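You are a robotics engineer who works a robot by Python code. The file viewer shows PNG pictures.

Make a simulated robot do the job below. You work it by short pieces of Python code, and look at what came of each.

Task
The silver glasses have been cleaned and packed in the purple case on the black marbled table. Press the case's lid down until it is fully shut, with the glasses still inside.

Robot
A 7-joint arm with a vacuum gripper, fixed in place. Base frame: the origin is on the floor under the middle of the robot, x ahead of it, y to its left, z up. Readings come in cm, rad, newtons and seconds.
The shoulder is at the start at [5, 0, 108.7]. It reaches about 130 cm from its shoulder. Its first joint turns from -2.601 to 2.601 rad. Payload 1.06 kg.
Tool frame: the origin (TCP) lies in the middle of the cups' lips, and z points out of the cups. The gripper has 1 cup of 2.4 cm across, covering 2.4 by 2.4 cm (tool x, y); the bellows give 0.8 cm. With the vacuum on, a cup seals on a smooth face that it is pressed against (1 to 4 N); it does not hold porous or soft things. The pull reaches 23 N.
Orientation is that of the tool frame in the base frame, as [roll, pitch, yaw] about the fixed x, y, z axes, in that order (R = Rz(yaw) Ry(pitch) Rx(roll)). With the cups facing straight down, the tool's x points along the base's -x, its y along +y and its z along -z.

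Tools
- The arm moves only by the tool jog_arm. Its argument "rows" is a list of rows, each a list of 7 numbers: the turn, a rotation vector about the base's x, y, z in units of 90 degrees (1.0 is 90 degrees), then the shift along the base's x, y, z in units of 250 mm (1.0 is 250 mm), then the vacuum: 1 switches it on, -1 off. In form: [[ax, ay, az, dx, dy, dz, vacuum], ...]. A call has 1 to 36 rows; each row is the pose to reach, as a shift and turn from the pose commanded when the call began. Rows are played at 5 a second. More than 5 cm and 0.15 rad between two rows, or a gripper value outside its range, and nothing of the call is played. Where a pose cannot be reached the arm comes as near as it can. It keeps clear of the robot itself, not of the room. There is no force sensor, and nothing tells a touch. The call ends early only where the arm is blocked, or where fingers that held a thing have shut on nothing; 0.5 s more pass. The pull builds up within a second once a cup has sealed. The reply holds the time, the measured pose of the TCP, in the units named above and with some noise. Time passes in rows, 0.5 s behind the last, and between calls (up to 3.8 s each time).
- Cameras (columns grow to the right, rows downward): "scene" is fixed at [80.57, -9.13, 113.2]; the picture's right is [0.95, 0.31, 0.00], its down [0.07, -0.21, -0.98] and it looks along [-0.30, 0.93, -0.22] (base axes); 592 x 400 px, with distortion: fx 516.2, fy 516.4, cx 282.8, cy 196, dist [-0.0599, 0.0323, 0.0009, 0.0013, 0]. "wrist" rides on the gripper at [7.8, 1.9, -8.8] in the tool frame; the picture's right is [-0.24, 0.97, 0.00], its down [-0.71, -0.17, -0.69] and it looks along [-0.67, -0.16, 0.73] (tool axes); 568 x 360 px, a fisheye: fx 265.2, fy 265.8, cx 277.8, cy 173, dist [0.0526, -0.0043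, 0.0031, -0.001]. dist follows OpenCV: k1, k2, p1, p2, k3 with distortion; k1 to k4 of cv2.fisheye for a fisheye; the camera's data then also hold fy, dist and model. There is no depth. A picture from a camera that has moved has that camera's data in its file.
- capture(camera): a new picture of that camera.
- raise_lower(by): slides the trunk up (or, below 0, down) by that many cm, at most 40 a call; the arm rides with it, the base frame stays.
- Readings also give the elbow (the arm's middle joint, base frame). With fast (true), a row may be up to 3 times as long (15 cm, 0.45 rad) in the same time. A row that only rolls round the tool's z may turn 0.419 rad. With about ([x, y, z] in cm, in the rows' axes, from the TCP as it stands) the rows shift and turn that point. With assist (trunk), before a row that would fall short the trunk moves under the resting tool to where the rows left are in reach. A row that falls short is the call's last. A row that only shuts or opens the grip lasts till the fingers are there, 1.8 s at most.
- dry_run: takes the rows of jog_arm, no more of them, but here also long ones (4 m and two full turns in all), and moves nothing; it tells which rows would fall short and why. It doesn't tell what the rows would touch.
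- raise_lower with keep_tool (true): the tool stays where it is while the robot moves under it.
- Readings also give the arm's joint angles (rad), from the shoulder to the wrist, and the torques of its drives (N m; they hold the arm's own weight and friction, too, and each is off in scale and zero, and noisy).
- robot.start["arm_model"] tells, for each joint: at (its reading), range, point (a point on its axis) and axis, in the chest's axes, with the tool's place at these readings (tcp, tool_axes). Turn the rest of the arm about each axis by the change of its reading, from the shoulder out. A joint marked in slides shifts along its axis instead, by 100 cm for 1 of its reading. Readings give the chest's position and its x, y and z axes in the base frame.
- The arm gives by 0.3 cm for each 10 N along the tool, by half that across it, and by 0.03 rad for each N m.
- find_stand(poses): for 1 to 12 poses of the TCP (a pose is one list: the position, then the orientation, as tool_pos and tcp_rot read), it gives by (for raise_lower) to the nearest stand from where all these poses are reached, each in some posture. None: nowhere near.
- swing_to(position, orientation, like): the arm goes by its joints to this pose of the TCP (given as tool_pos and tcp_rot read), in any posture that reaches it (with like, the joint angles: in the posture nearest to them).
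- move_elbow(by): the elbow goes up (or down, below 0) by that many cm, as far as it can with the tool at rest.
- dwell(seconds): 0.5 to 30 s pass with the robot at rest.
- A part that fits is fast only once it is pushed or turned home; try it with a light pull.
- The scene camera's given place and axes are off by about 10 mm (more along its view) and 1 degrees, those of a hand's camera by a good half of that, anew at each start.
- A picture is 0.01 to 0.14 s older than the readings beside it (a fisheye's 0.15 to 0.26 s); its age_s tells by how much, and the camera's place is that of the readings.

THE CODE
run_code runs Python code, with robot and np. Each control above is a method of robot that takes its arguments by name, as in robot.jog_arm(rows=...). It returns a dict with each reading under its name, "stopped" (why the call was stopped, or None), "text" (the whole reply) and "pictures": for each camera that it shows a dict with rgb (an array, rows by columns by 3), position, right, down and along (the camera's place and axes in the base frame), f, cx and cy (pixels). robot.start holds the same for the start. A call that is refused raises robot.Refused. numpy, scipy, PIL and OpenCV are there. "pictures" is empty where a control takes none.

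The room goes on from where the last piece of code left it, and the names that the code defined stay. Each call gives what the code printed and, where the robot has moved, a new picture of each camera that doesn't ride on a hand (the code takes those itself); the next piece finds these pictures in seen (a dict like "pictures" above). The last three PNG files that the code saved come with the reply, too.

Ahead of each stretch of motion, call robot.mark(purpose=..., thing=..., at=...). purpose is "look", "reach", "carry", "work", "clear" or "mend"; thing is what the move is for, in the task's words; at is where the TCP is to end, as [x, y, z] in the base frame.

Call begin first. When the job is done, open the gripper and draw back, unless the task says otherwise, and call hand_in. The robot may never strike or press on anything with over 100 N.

Request:
begin()

```text
The code runs in /workdir/runs/start0.
time: 0.0
tool_pos: [40.28, 42.6, 98.13]
tcp_rot: [-3.14, 0.0, 3.14]
joint angles: [-0.878, 1.728, 0.04, 0.04, 0.0, -1.728, 0.878]
joint torques: [-0.63, 16.44, 2.28, 6.01, 0.07, 0.05, -0.17]
elbow: [33.88, 34.86, 115.71]
trunk travel left (down, up): [-58.2, 12.8]
chest position: [0.06, 0.02, 108.6]
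chest axes: [[1.0, 0.0, 0.0], [0.0, 1.0, -0.0001], [0.0, 0.0001, 1.0]]
at 0 s; pictures: scene
```

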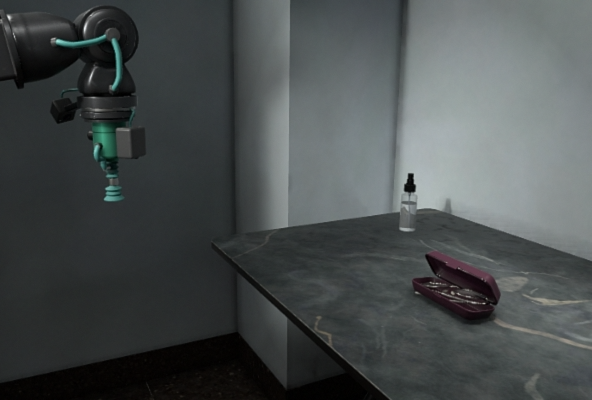

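```python
from PIL import Image
import cv2
print({k:v for k,v in robot.start.items() if k not in('pictures',)})
s=robot.capture(camera='scene'); w=robot.capture(camera='wrist')
S=s['pictures']['scene']; W=w['pictures']['wrist']
for p in (S,W): print({k:v for k,v in p.items() if k!='rgb'})
Image.fromarray(S['rgb']).resize((1776,1200),Image.LANCZOS).save('s.png')
Image.fromarray(S['rgb'][230:340,390:530]).resize((1400,1100),Image.BICUBIC).save('sz.png')
Image.fromarray(W['rgb']).resize((1704,1080),Image.LANCZOS).save('w.png')
```

```text
{'stopped': None, 'text': 'time: 0.0\ntool_pos: [40.28, 42.6, 98.13]\ntcp_rot: [-3.14, 0.0, 3.14]\njoint angles: [-0.878, 1.728, 0.04, 0.04, 0.0, -1.728, 0.878]\njoint torques: [-0.63, 16.44, 2.28, 6.01, 0.07, 0.05, -0.17]\nelbow: [33.88, 34.86, 115.71]\ntrunk travel left (down, up): [-58.2, 12.8]\nchest position: [0.06, 0.02, 108.6]\nchest axes: [[1.0, 0.0, 0.0], [0.0, 1.0, -0.0001], [0.0, 0.0001, 1.0]]', 'time': 0.0, 'tool_pos': [40.28, 42.6, 98.13], 'tcp_rot': [-3.14, 0.0, 3.14], 'joint angles': [-0.878, 1.728, 0.04, 0.04, 0.0, -1.728, 0.878], 'joint torques': [-0.63, 16.44, 2.28, 6.01, 0.07, 0.05, -0.17], 'elbow': [33.88, 34.86, 115.71], 'trunk travel left (down, up)': [-58.2, 12.8], 'chest position': [0.06, 0.02, 108.6], 'chest axes': [[1.0, 0.0, 0.0], [0.0, 1.0, -0.0001], [0.0, 0.0001, 1.0]], 'arm_model': {'at': [-0.87808, 1.72753, 0.03979, 0.03979, 0.0, -1.72753, 0.87808], 'range': [[-2.56563, 2.56563], [0.66323, 2.40855], [0.0, 0.31416], [0.0, 0.31416], [-2.86234, 2.86234], [-2.00713, 2.00713], [-3.00197, 3.00197]], 'point': [[5.0, -0.01, -12.99], [5.0, -0.01, 0.01], [30.23, 30.37, 6.25], [34.0, 34.91, 7.18], [34.0, 34.91, 7.18], [40.31, 42.51, 8.74], [40.31, 42.52, 2.24]], 'axis': [[0.0, 0.0001, -1.0], [0.7695, -0.6387, -0.0001],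 [0.6309, 0.76, 0.1561], [0.6309, 0.76, 0.1561], [0.6309, 0.76, 0.1561], [0.7695, -0.6387, -0.0001], [0.0, 0.0001, -1.0]], 'slides': [False, False, True, True, False, False, False], 'tcp': [40.31, 42.52, -10.56], 'tool_axes': [[-1.0, 0.0, 0.0], [0.0, 1.0, 0.0001], [0.0, 0.0001, -1.0]]}}
{'position': array([ 80.57,  -9.13, 113.2 ]), 'right': array([0.9499, 0.3127, 0.    ]), 'down': array([ 0.0689, -0.2094, -0.9754]), 'along': array([-0.305 ,  0.9265, -0.2205]), 'f': 516.2, 'cx': 282.8, 'cy': 196.0, 'fy': 516.4, 'dist': array([-0.0599,  0.0323,  0.0009,  0.0013,  0.    ]), 'model': 'radial', 'age_s': 0.115}
{'position': array([ 32.52,  44.37, 106.89]), 'right': array([2.358e-01, 9.718e-01, 5.000e-04]), 'down': array([ 0.7072, -0.1719,  0.6858]), 'along': array([ 0.6665, -0.1613, -0.7278]), 'f': 265.2, 'cx': 277.8, 'cy': 173.0, 'fy': 265.8, 'dist': array([ 0.0526, -0.0043,  0.0031, -0.001 ]), 'model': 'fisheye', 'age_s': 0.234}
at 0 s; pictures: s.png, sz.png, w.png
```

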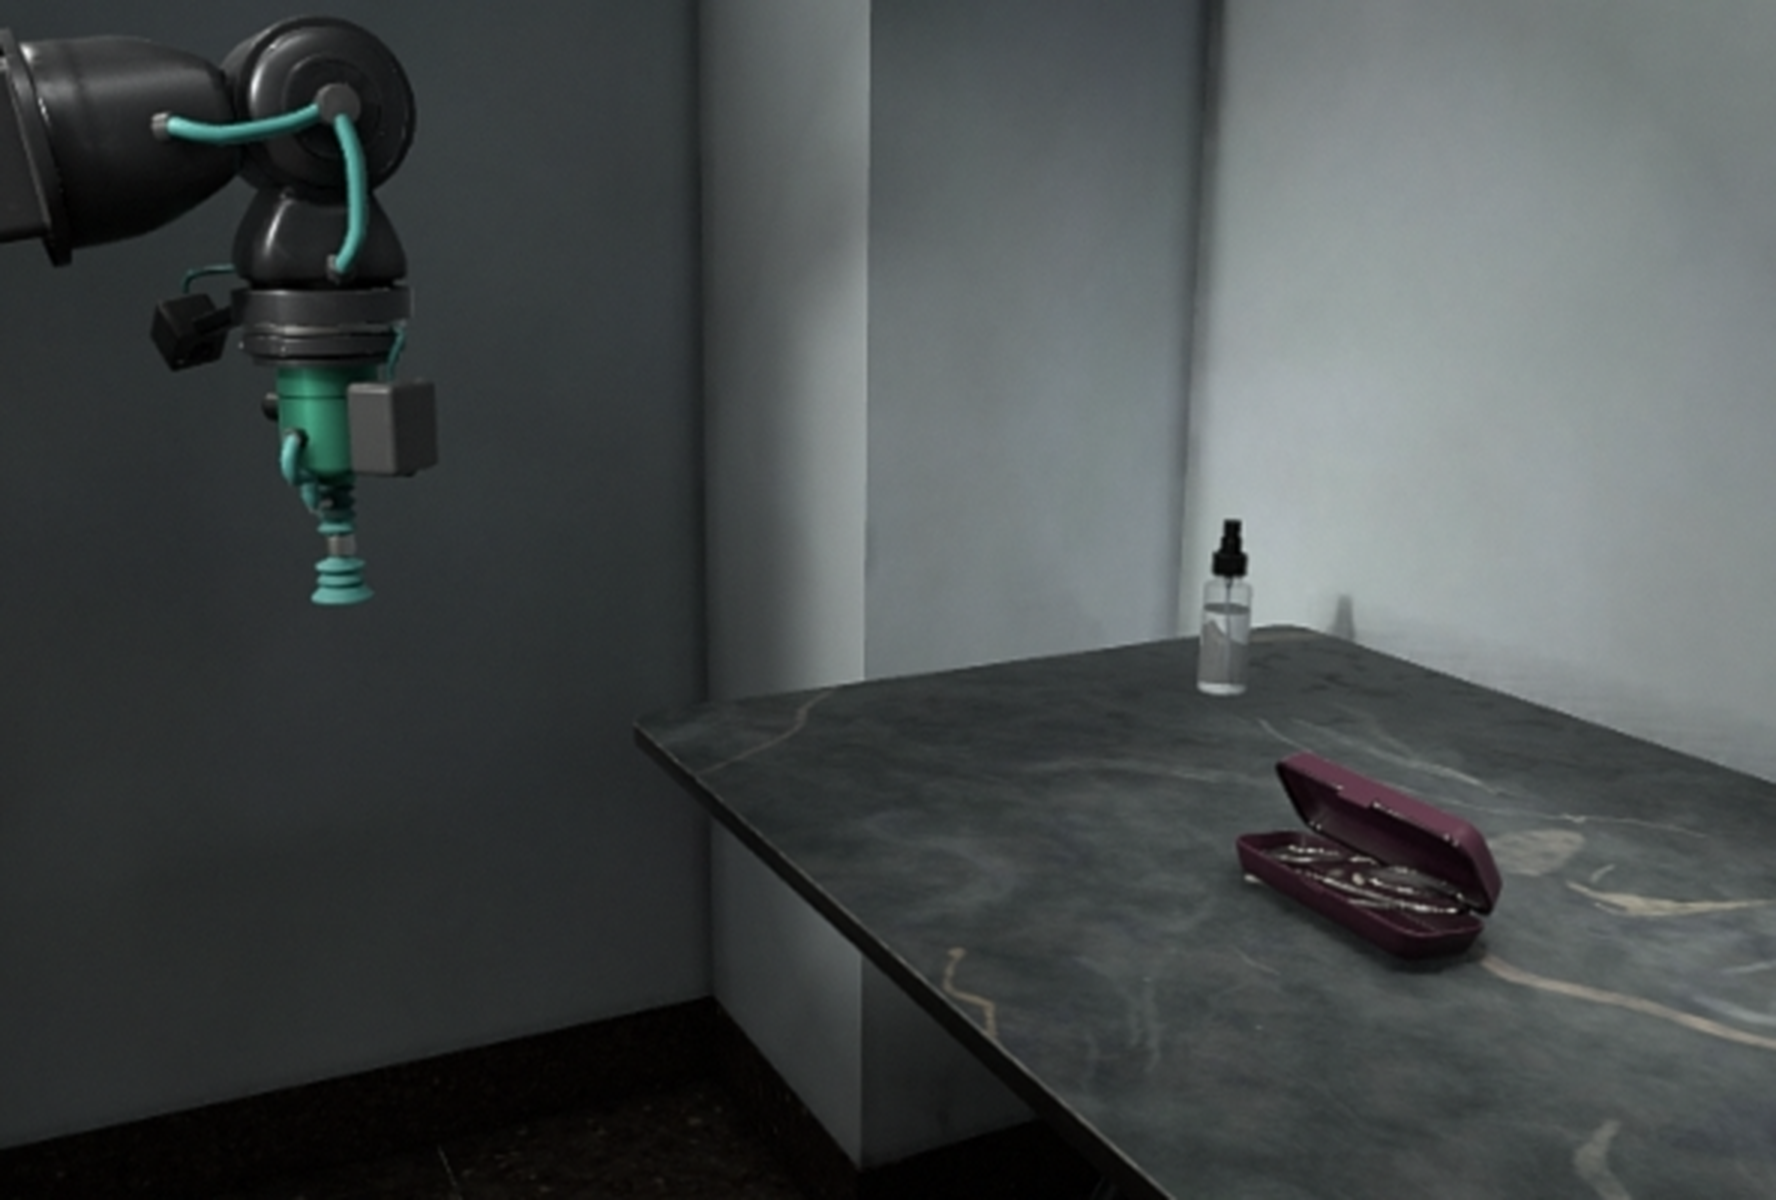

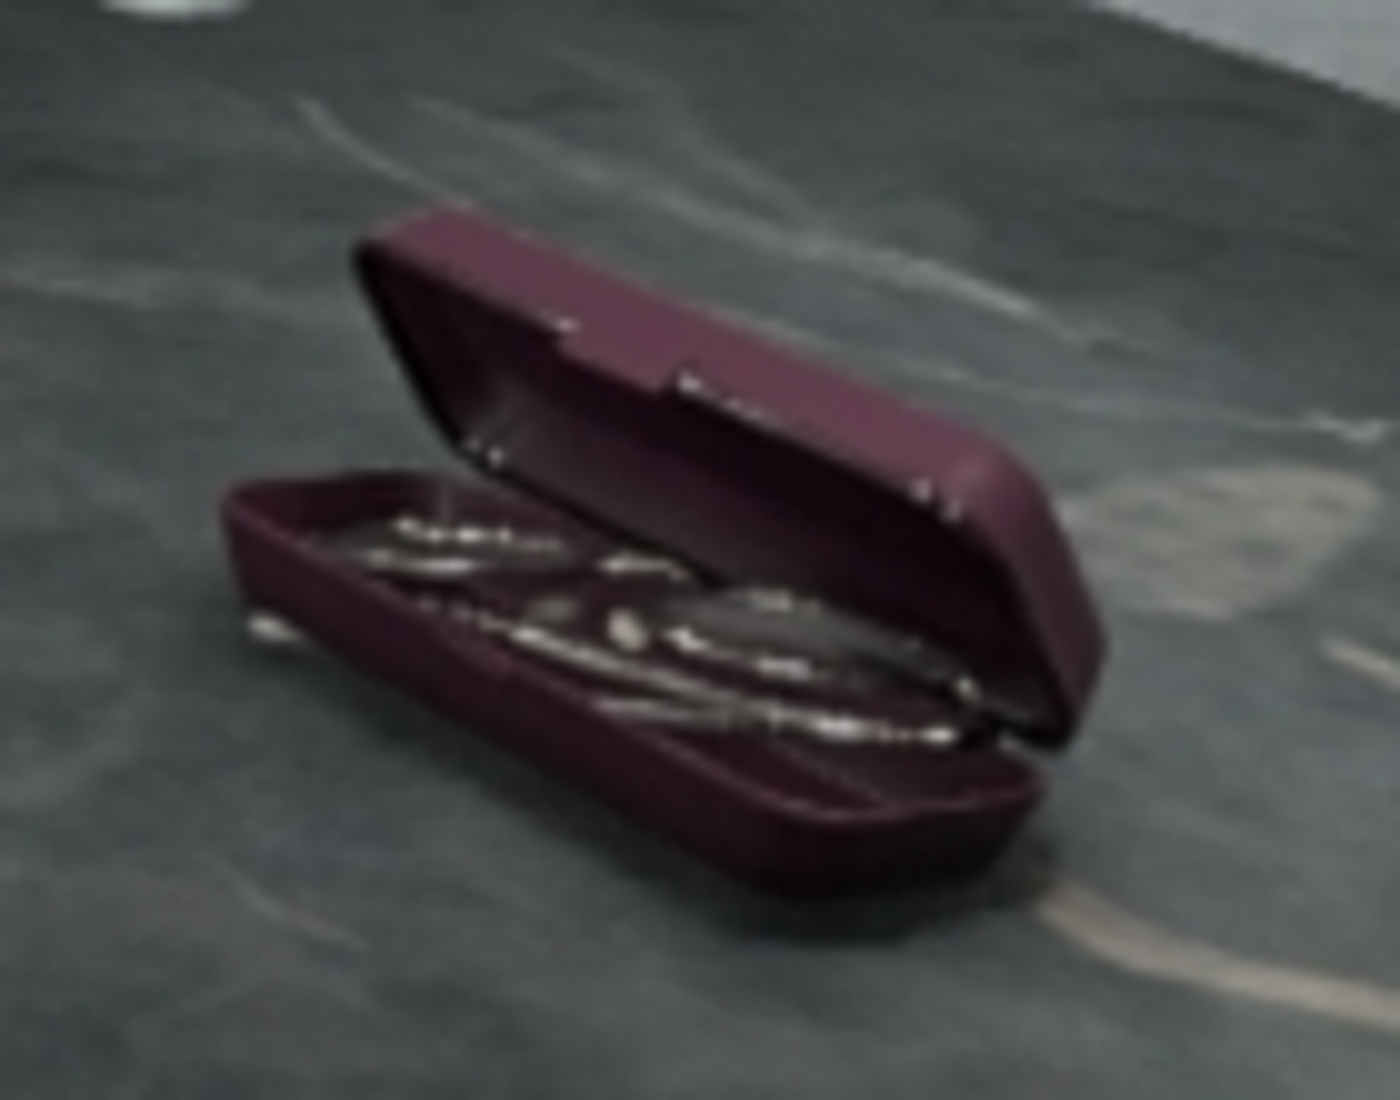

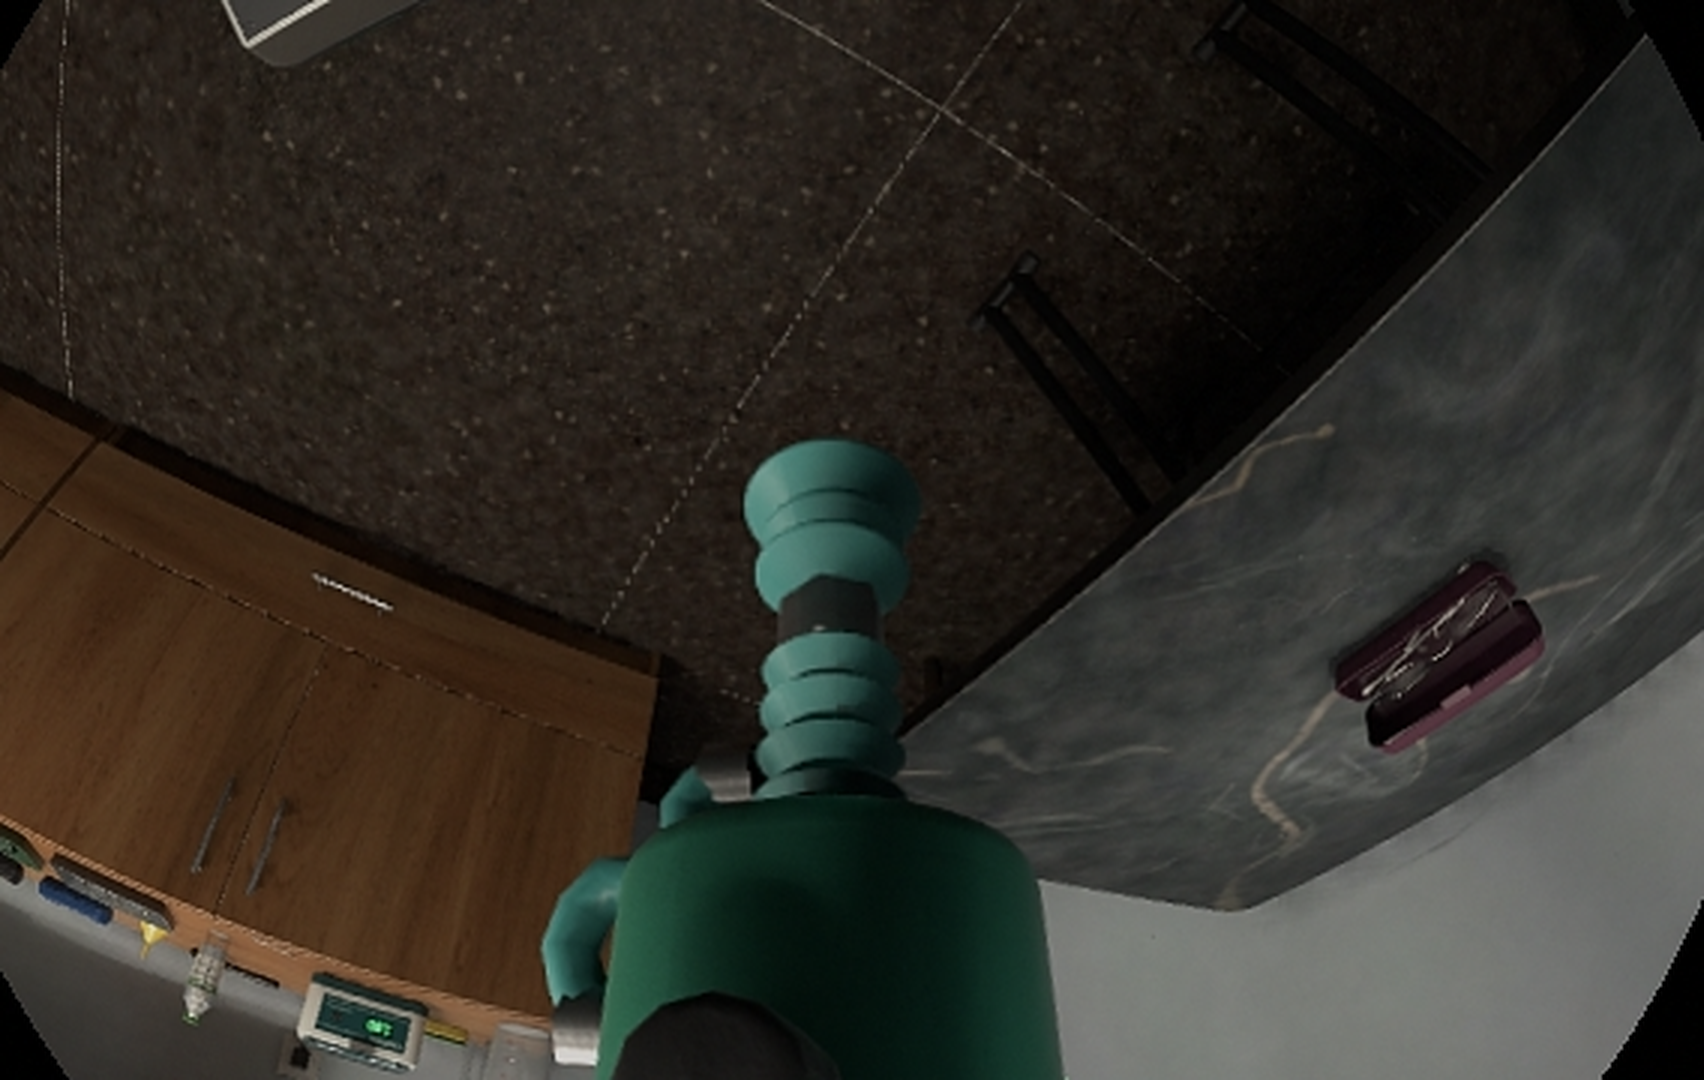

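```python
def grab(cam,n=6):
    ps=[robot.capture(camera=cam)['pictures'][cam] for i in range(n)]
    p=dict(ps[-1]); p['rgb']=np.mean([q['rgb'].astype(float) for q in ps],0)
    for k in ('position','right','down','along'): p[k]=np.mean([q[k] for q in ps],0)
    return p
def Rm(p): return np.array([p['right'],p['down'],p['along']])
def Km(p): return np.array([[p['f'],0,p['cx']],[0,p['fy'],p['cy']],[0,0,1.]])
def ray(p,uv):
    a=np.array(uv,float).reshape(-1,1,2)
    if p['model']=='fisheye': n=cv2.fisheye.undistortPoints(a,Km(p),np.array(p['dist']))
    else: n=cv2.undistortPoints(a,Km(p),np.array(p['dist']))
    n=n.reshape(-1,2); d=np.c_[n,np.ones(len(n))]@Rm(p)
    return (d/np.linalg.norm(d,axis=1)[:,None]).squeeze()
def proj(p,X):
    c=(np.array(X,float).reshape(-1,3)-p['position'])@Rm(p).T
    if p['model']=='fisheye':
        r=np.hypot(c[:,0],c[:,1]); th=np.arctan2(r,c[:,2]); k=p['dist']
        td=th*(1+k[0]*th**2+k[1]*th**4+k[2]*th**6+k[3]*th**8)
        return np.c_[p['f']*td*c[:,0]/r+p['cx'],p['fy']*td*c[:,1]/r+p['cy']]
    u,_=cv2.projectPoints(c.reshape(-1,1,3),np.zeros(3),np.zeros(3),Km(p),np.array(p['dist']))
    return u.reshape(-1,2)
def tri(*obs):
    A=np.zeros((3,3));b=np.zeros(3);L=[]
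    for p,uv in obs:
        d=ray(p,uv);M=np.eye(3)-np.outer(d,d);A+=M;b+=M@p['position'];L.append((M,p['position']))
    X=np.linalg.solve(A,b)
    return X.round(2),[round(float(np.linalg.norm(M@(X-o))),2) for M,o in L]
def zoom(p,x0,y0,x1,y1,k,name,g=0.65,pts=None):
    im=(np.clip(p['rgb'][y0:y1,x0:x1]/255.,0,1)**g*255).astype(np.uint8)
    im=cv2.resize(im,None,fx=k,fy=k,interpolation=cv2.INTER_CUBIC)
    for x in range((x0//10+1)*10,x1,10):
        X=int((x-x0+.5)*k); cv2.line(im,(X,0),(X,10),(255,255,0),1); cv2.putText(im,str(x),(X-14,24),0,.45,(255,255,0),1)
    for y in range((y0//10+1)*10,y1,10):
        Y=int((y-y0+.5)*k); cv2.line(im,(0,Y),(10,Y),(255,255,0),1); cv2.putText(im,str(y),(12,Y+4),0,.45,(255,255,0),1)
    if pts is not None:
        for P,col in pts:
            for u,v in proj(p,P): cv2.circle(im,(int((u-x0+.5)*k),int((v-y0+.5)*k)),1,col,-1)
    Image.fromarray(im).save(name)
S0=grab('scene');W0=grab('wrist')
zoom(S0,400,240,510,330,12,'sz.png'); zoom(W0,420,170,540,270,12,'wz.png')
print(proj(S0,[40.28,42.6,98.13]),proj(W0,[40.28,42.6,98.13]))
```

```text
[[104.74994886 204.85554664]] [[280.16062825 168.16050154]]
at 0 s; pictures: sz.png, wz.png
```

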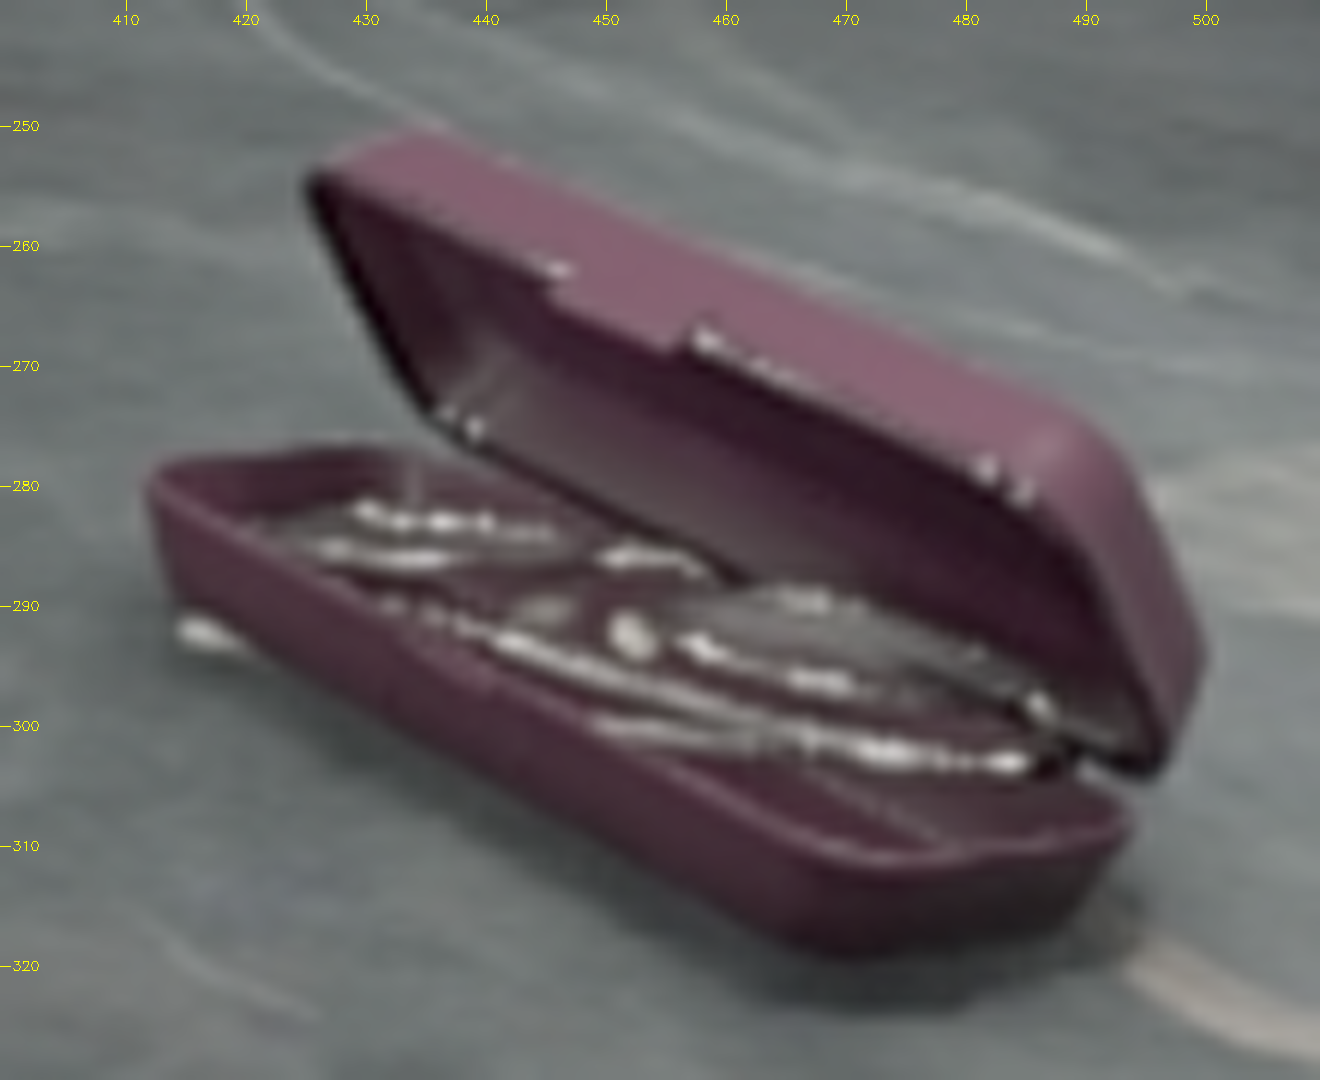

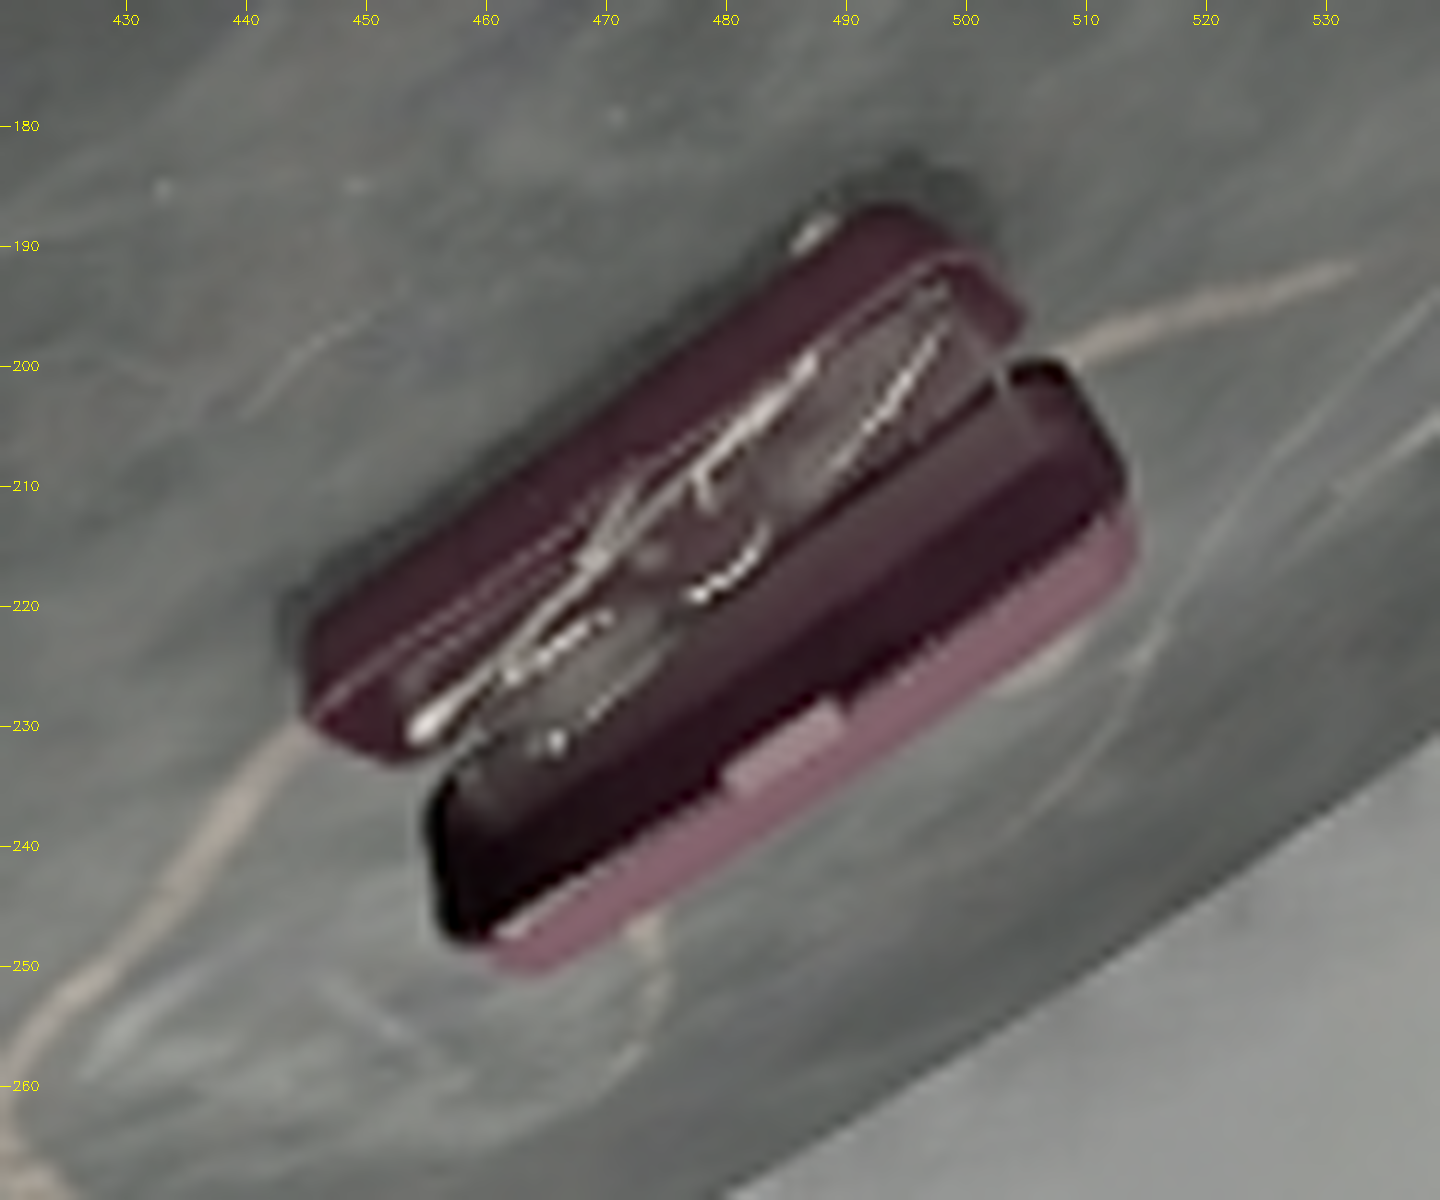

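```python
M={'tabL':((445.3,264.3),(488.5,227.7)),'tabR':((455.5,269),(479.5,233)),'blob':((318,317.4),(441.7,143)),'spot':((416,292),(487.5,188.5)),'pad':((452,292.5),(473.5,216)),'gh':((483.5,303),(455,230)),
'rimFL':((412.5,280),(498,190.5)),'rimFR':((471,311),(446,229)),'lidFL':((426,254.5),(513,211)),'lidFR':((486,281.5),(459,248)),'dot':((419.7,342.3),(433,185))}
for k,(a,b) in M.items(): print(k,tri((S0,a),(W0,b)))
zoom(S0,280,200,592,400,5,'sz.png',g=.8); zoom(W0,290,20,568,320,5,'wz.png',g=.8)
zoom(S0,40,70,160,215,8,'g.png')
```

```text
tabL (array([80.93, 78.2 , 82.35]), [0.19, 0.19])
tabR (array([82.6 , 76.6 , 82.22]), [0.25, 0.25])
blob (array([61.7 , 65.61, 75.32]), [0.42, 0.42])
spot (array([76.23, 79.83, 75.87]), [0.34, 0.34])
pad (array([82.36, 77.11, 77.82]), [0.2, 0.2])
gh (array([87.22, 73.87, 77.72]), [0.43, 0.43])
rimFL (array([75.43, 81.33, 77.53]), [0.29, 0.29])
rimFR (array([85.31, 70.78, 77.69]), [0.18, 0.18])
lidFL (array([77.47, 83.52, 81.98]), [0.19, 0.19])
lidFR (array([87.28, 72.87, 82.12]), [0.13, 0.13])
dot (array([77.58, 68.84, 71.37]), [0.89, 0.89])
at 0 s; pictures: sz.png, wz.png, g.png
```

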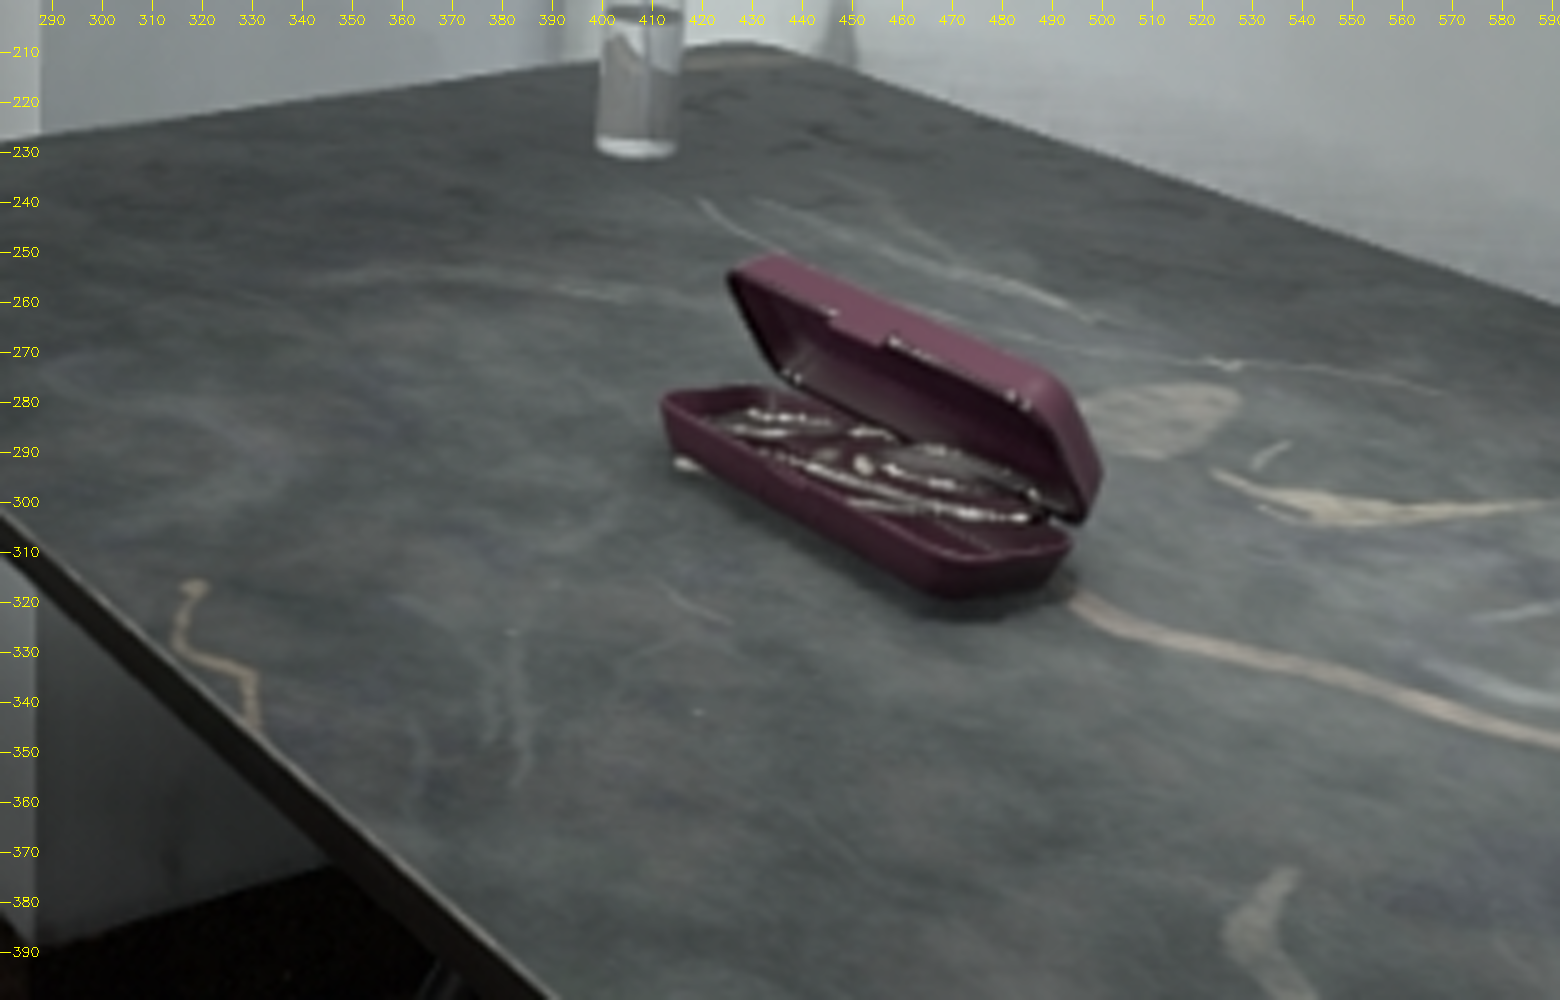

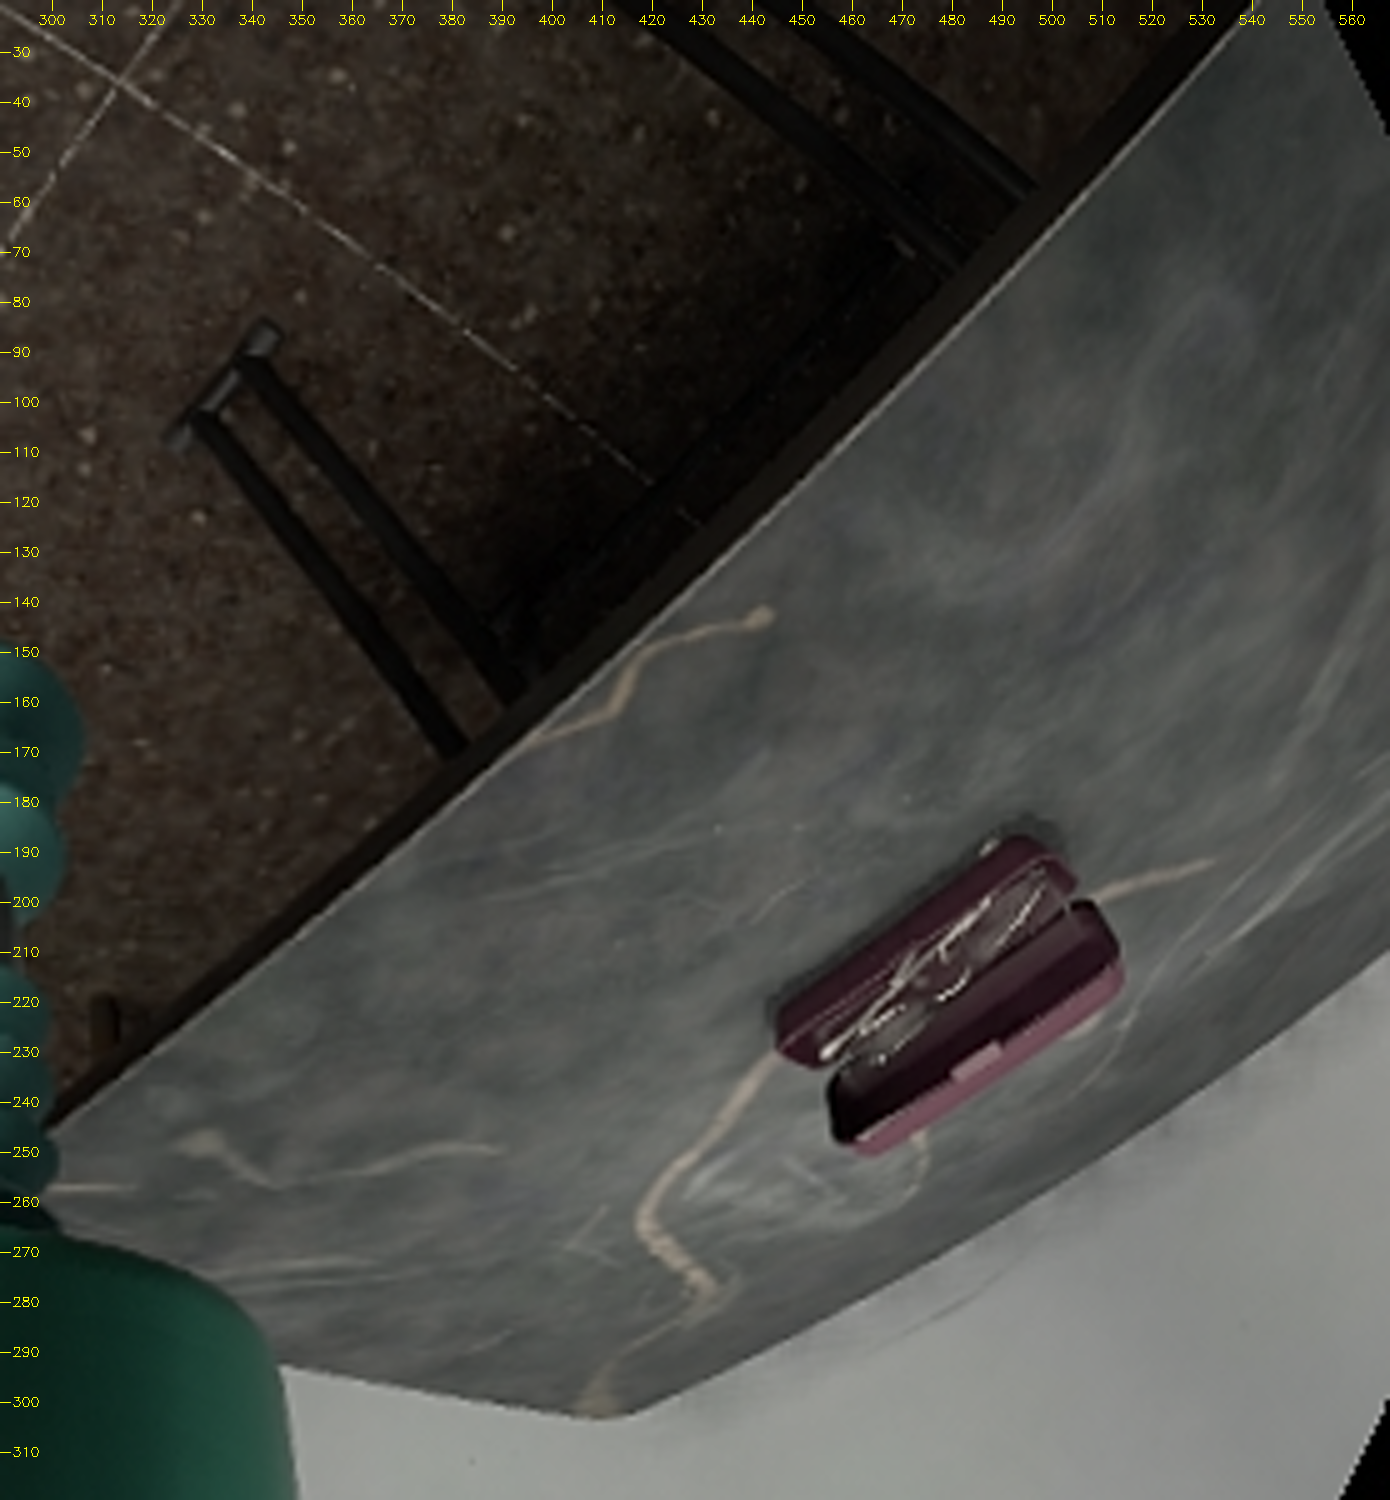

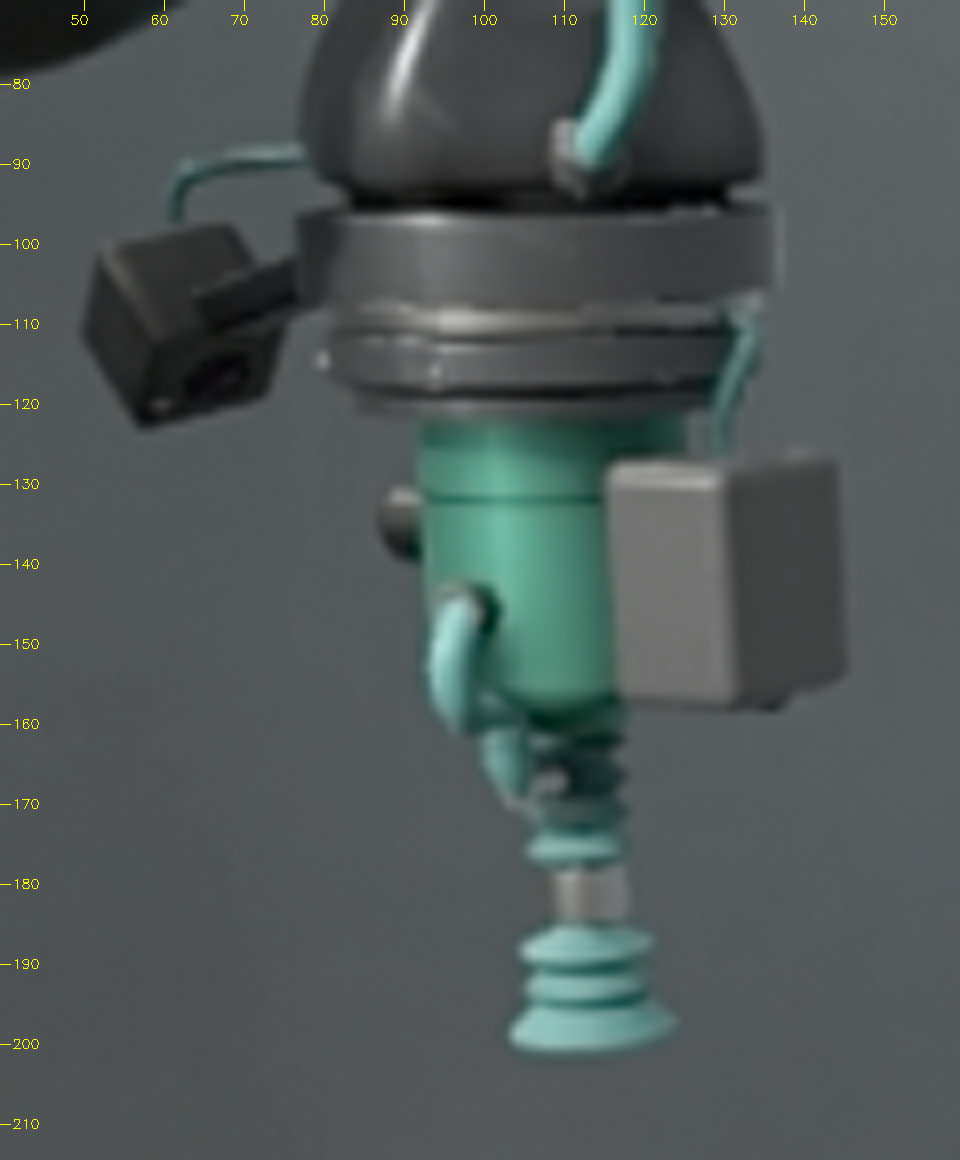

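```python
from scipy.spatial.transform import Rotation as Ro
R0=Ro.from_matrix(np.diag([-1.,1,-1]))
cmdP=np.array([40.32,42.56,98.09]); cmdR=R0
out=np.array([.71,.704,0]); out/=np.linalg.norm(out); tax=np.array([out[1],-out[0],0])
def tilt(deg): return Ro.from_rotvec(tax*np.radians(deg))*R0
print(tilt(10).apply([0,0,1]))
def mkrows(poses):
    return [list((R*cmdR.inv()).as_rotvec()/(np.pi/2))+list((np.array(P)-cmdP)/25)+[-1] for P,R in poses]
for poses in ([([74,70.5,92],tilt(6)),([85,80.5,87],tilt(14)),([85.8,81.3,82],tilt(14)),([82,77.6,79],tilt(0))],[([74,70.5,92],tilt(0)),([83,78.5,87],tilt(0)),([85.8,81.3,82],tilt(0))]):
    print(robot.dry_run(rows=mkrows(poses))['text'])
```

```text
[ 0.12330772  0.12226568 -0.98480775]
every row is in reach
would fall short: row 3 (row 3: joint 3, 4 at its end (1 is at the shoulder); short by 5.2 cm and 0.0 rad; no clear posture reaches the last pose from here; with assist the robot looks for a place from which the rows are in reach)
at 0 s; pictures: scene
```

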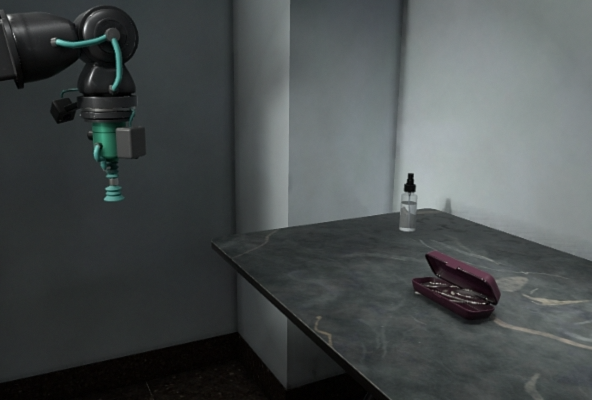

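```python
from scipy.spatial.transform import Slerp
log=[]
def play(poses):
    global cmdP,cmdR
    r=robot.jog_arm(rows=mkrows(poses))
    cmdP=np.array(poses[-1][0],float); cmdR=poses[-1][1]
    print(r['text']); print('cmd',cmdP.round(2),'stopped',r['stopped']); log.append(r)
    return r
def line(P,R,n):
    sl=Slerp([0,1],Ro.concatenate([cmdR,R])); t=np.arange(1,n+1)/n; s=np.clip(t*t*(3-2*t),0,1)
    return [(cmdP+(np.array(P)-cmdP)*a,sl(a)) for a in s]
robot.mark(purpose='reach',thing="the purple case's lid",at=[76,72,91])
r1=play(line([76,72,91],tilt(11),16))
S1=grab('scene');W1=grab('wrist')
zoom(S1,330,80,530,340,5,'sz.png'); zoom(W1,0,0,568,360,3,'wz.png')
```

```text
time: 3.6
tool_pos: [76.01, 71.98, 91.11]
tcp_rot: [3.008, 0.135, 3.132]
joint angles: [-0.792, 1.585, 0.248, 0.248, -0.002, -1.395, 0.794]
joint torques: [-0.69, 29.5, -1.46, 0.41, 0.06, 0.16, -0.19]
elbow: [66.27, 62.2, 109.88]
joints allow a turn about the tool's z of: [2.094, -3.665]
trunk travel left (down, up): [-58.2, 12.8]
chest position: [0.06, 0.03, 108.6]
chest axes: [[1.0, 0.0, 0.0], [0.0, 1.0, -0.0001], [0.0, 0.0001, 1.0]]
cmd [76. 72. 91.] stopped None
at 4 s; pictures: scene, sz.png, wz.png
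```

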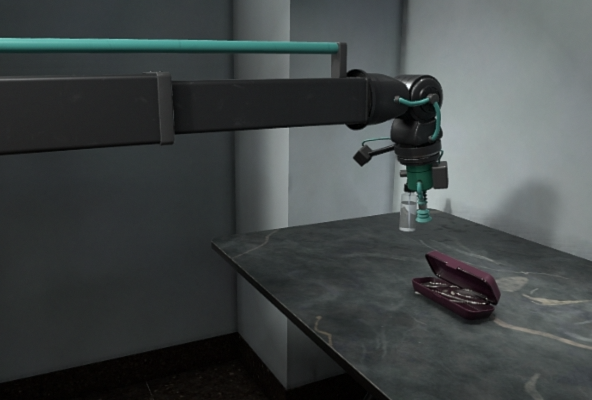

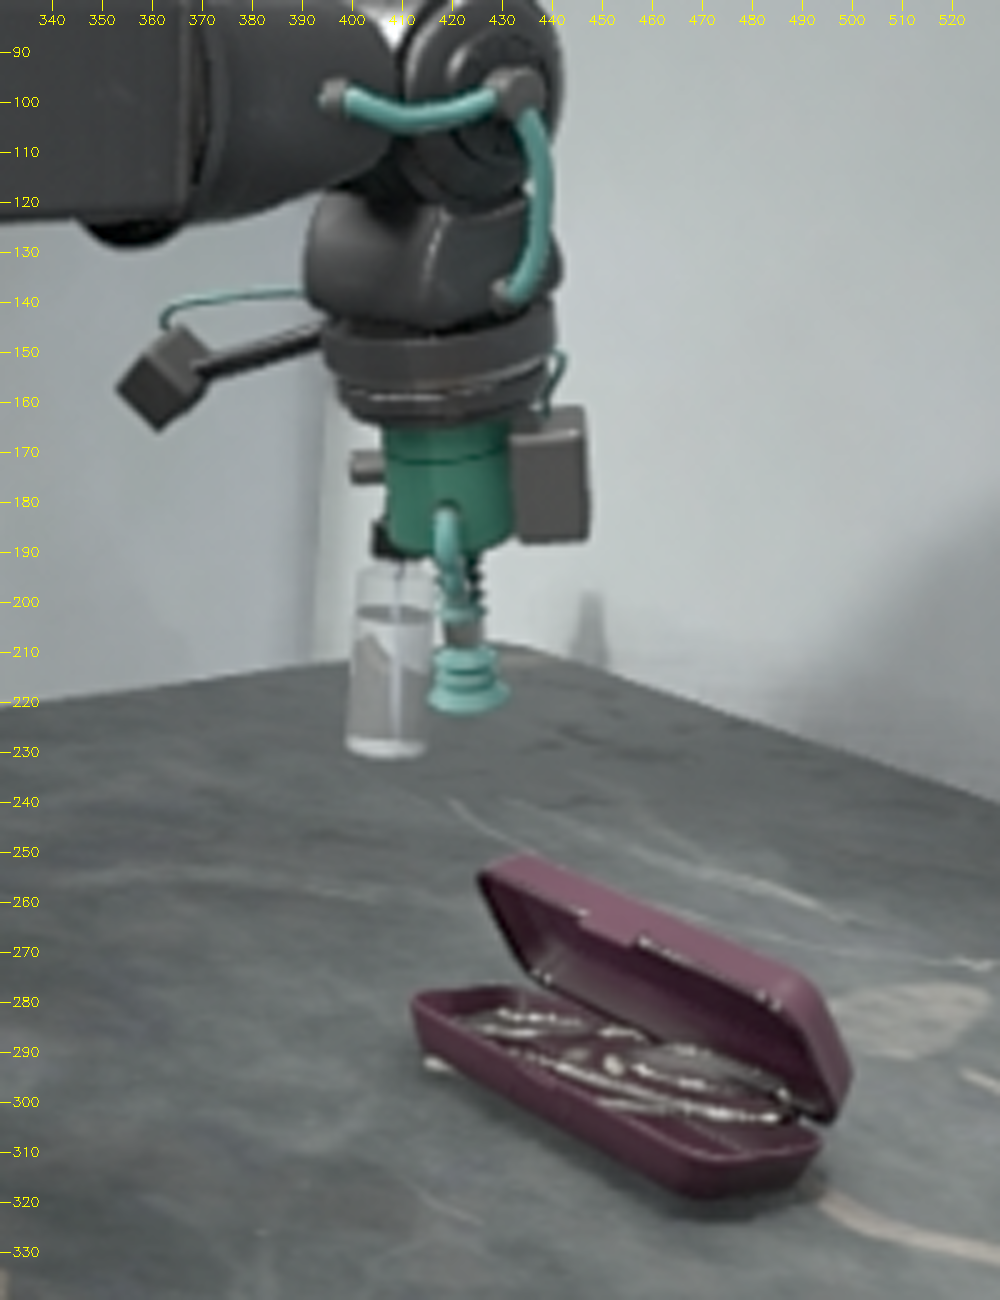

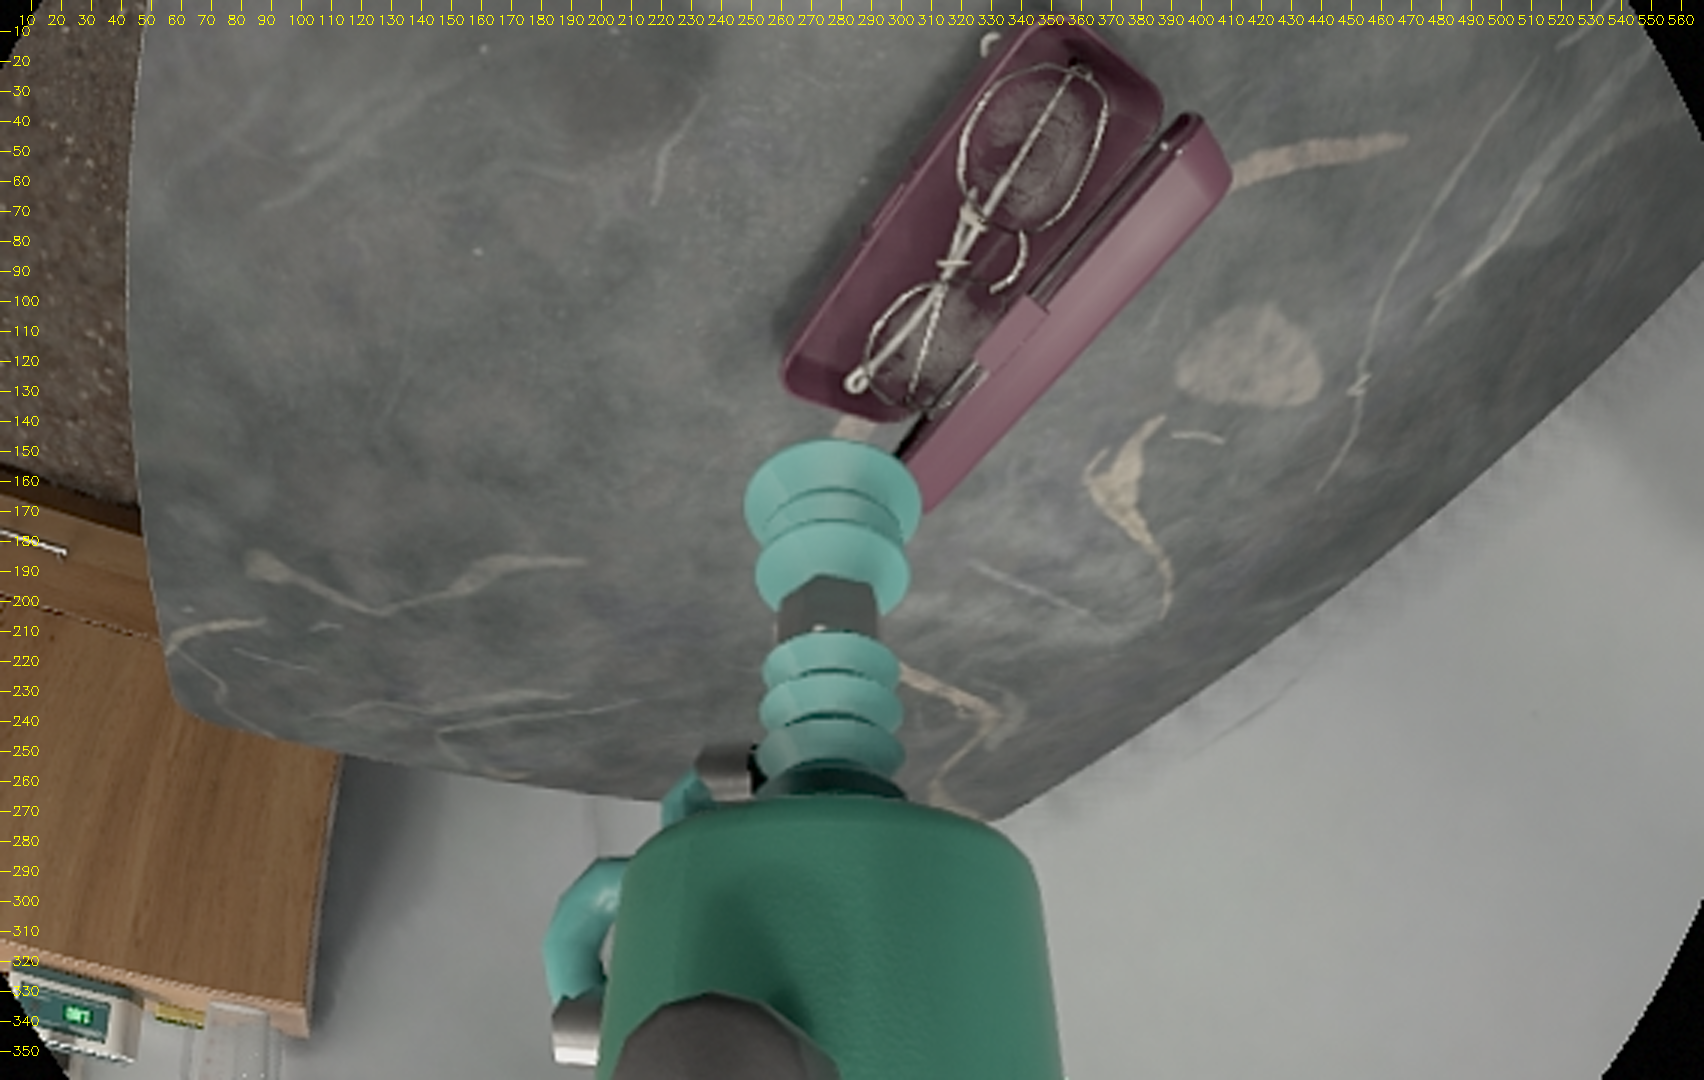

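```python
zoom(W1,240,0,430,190,8,'wz.png',g=.8)
def ortho(p,z,x0=55,x1=110,y0=45,y1=105,k=12):
    xs=np.arange(x0,x1,1/k);ys=np.arange(y1,y0,-1/k);X,Y=np.meshgrid(xs,ys)
    uv=proj(p,np.c_[X.ravel(),Y.ravel(),np.full(X.size,z)]).astype(np.float32)
    return cv2.remap(p['rgb'].astype(np.float32),uv[:,0].reshape(X.shape),uv[:,1].reshape(X.shape),cv2.INTER_CUBIC)
Image.fromarray((np.clip(np.hstack([ortho(p,75.5) for p in (S0,W0,W1)])/200,0,1)**.8*255).astype(np.uint8)).save('o.png')
zoom(S1,400,190,450,235,16,'sz.png')
print(proj(S1,r1['tool_pos']))
```

```text
[[415.77022999 222.89069205]]
at 4 s; pictures: wz.png, o.png, sz.png
```

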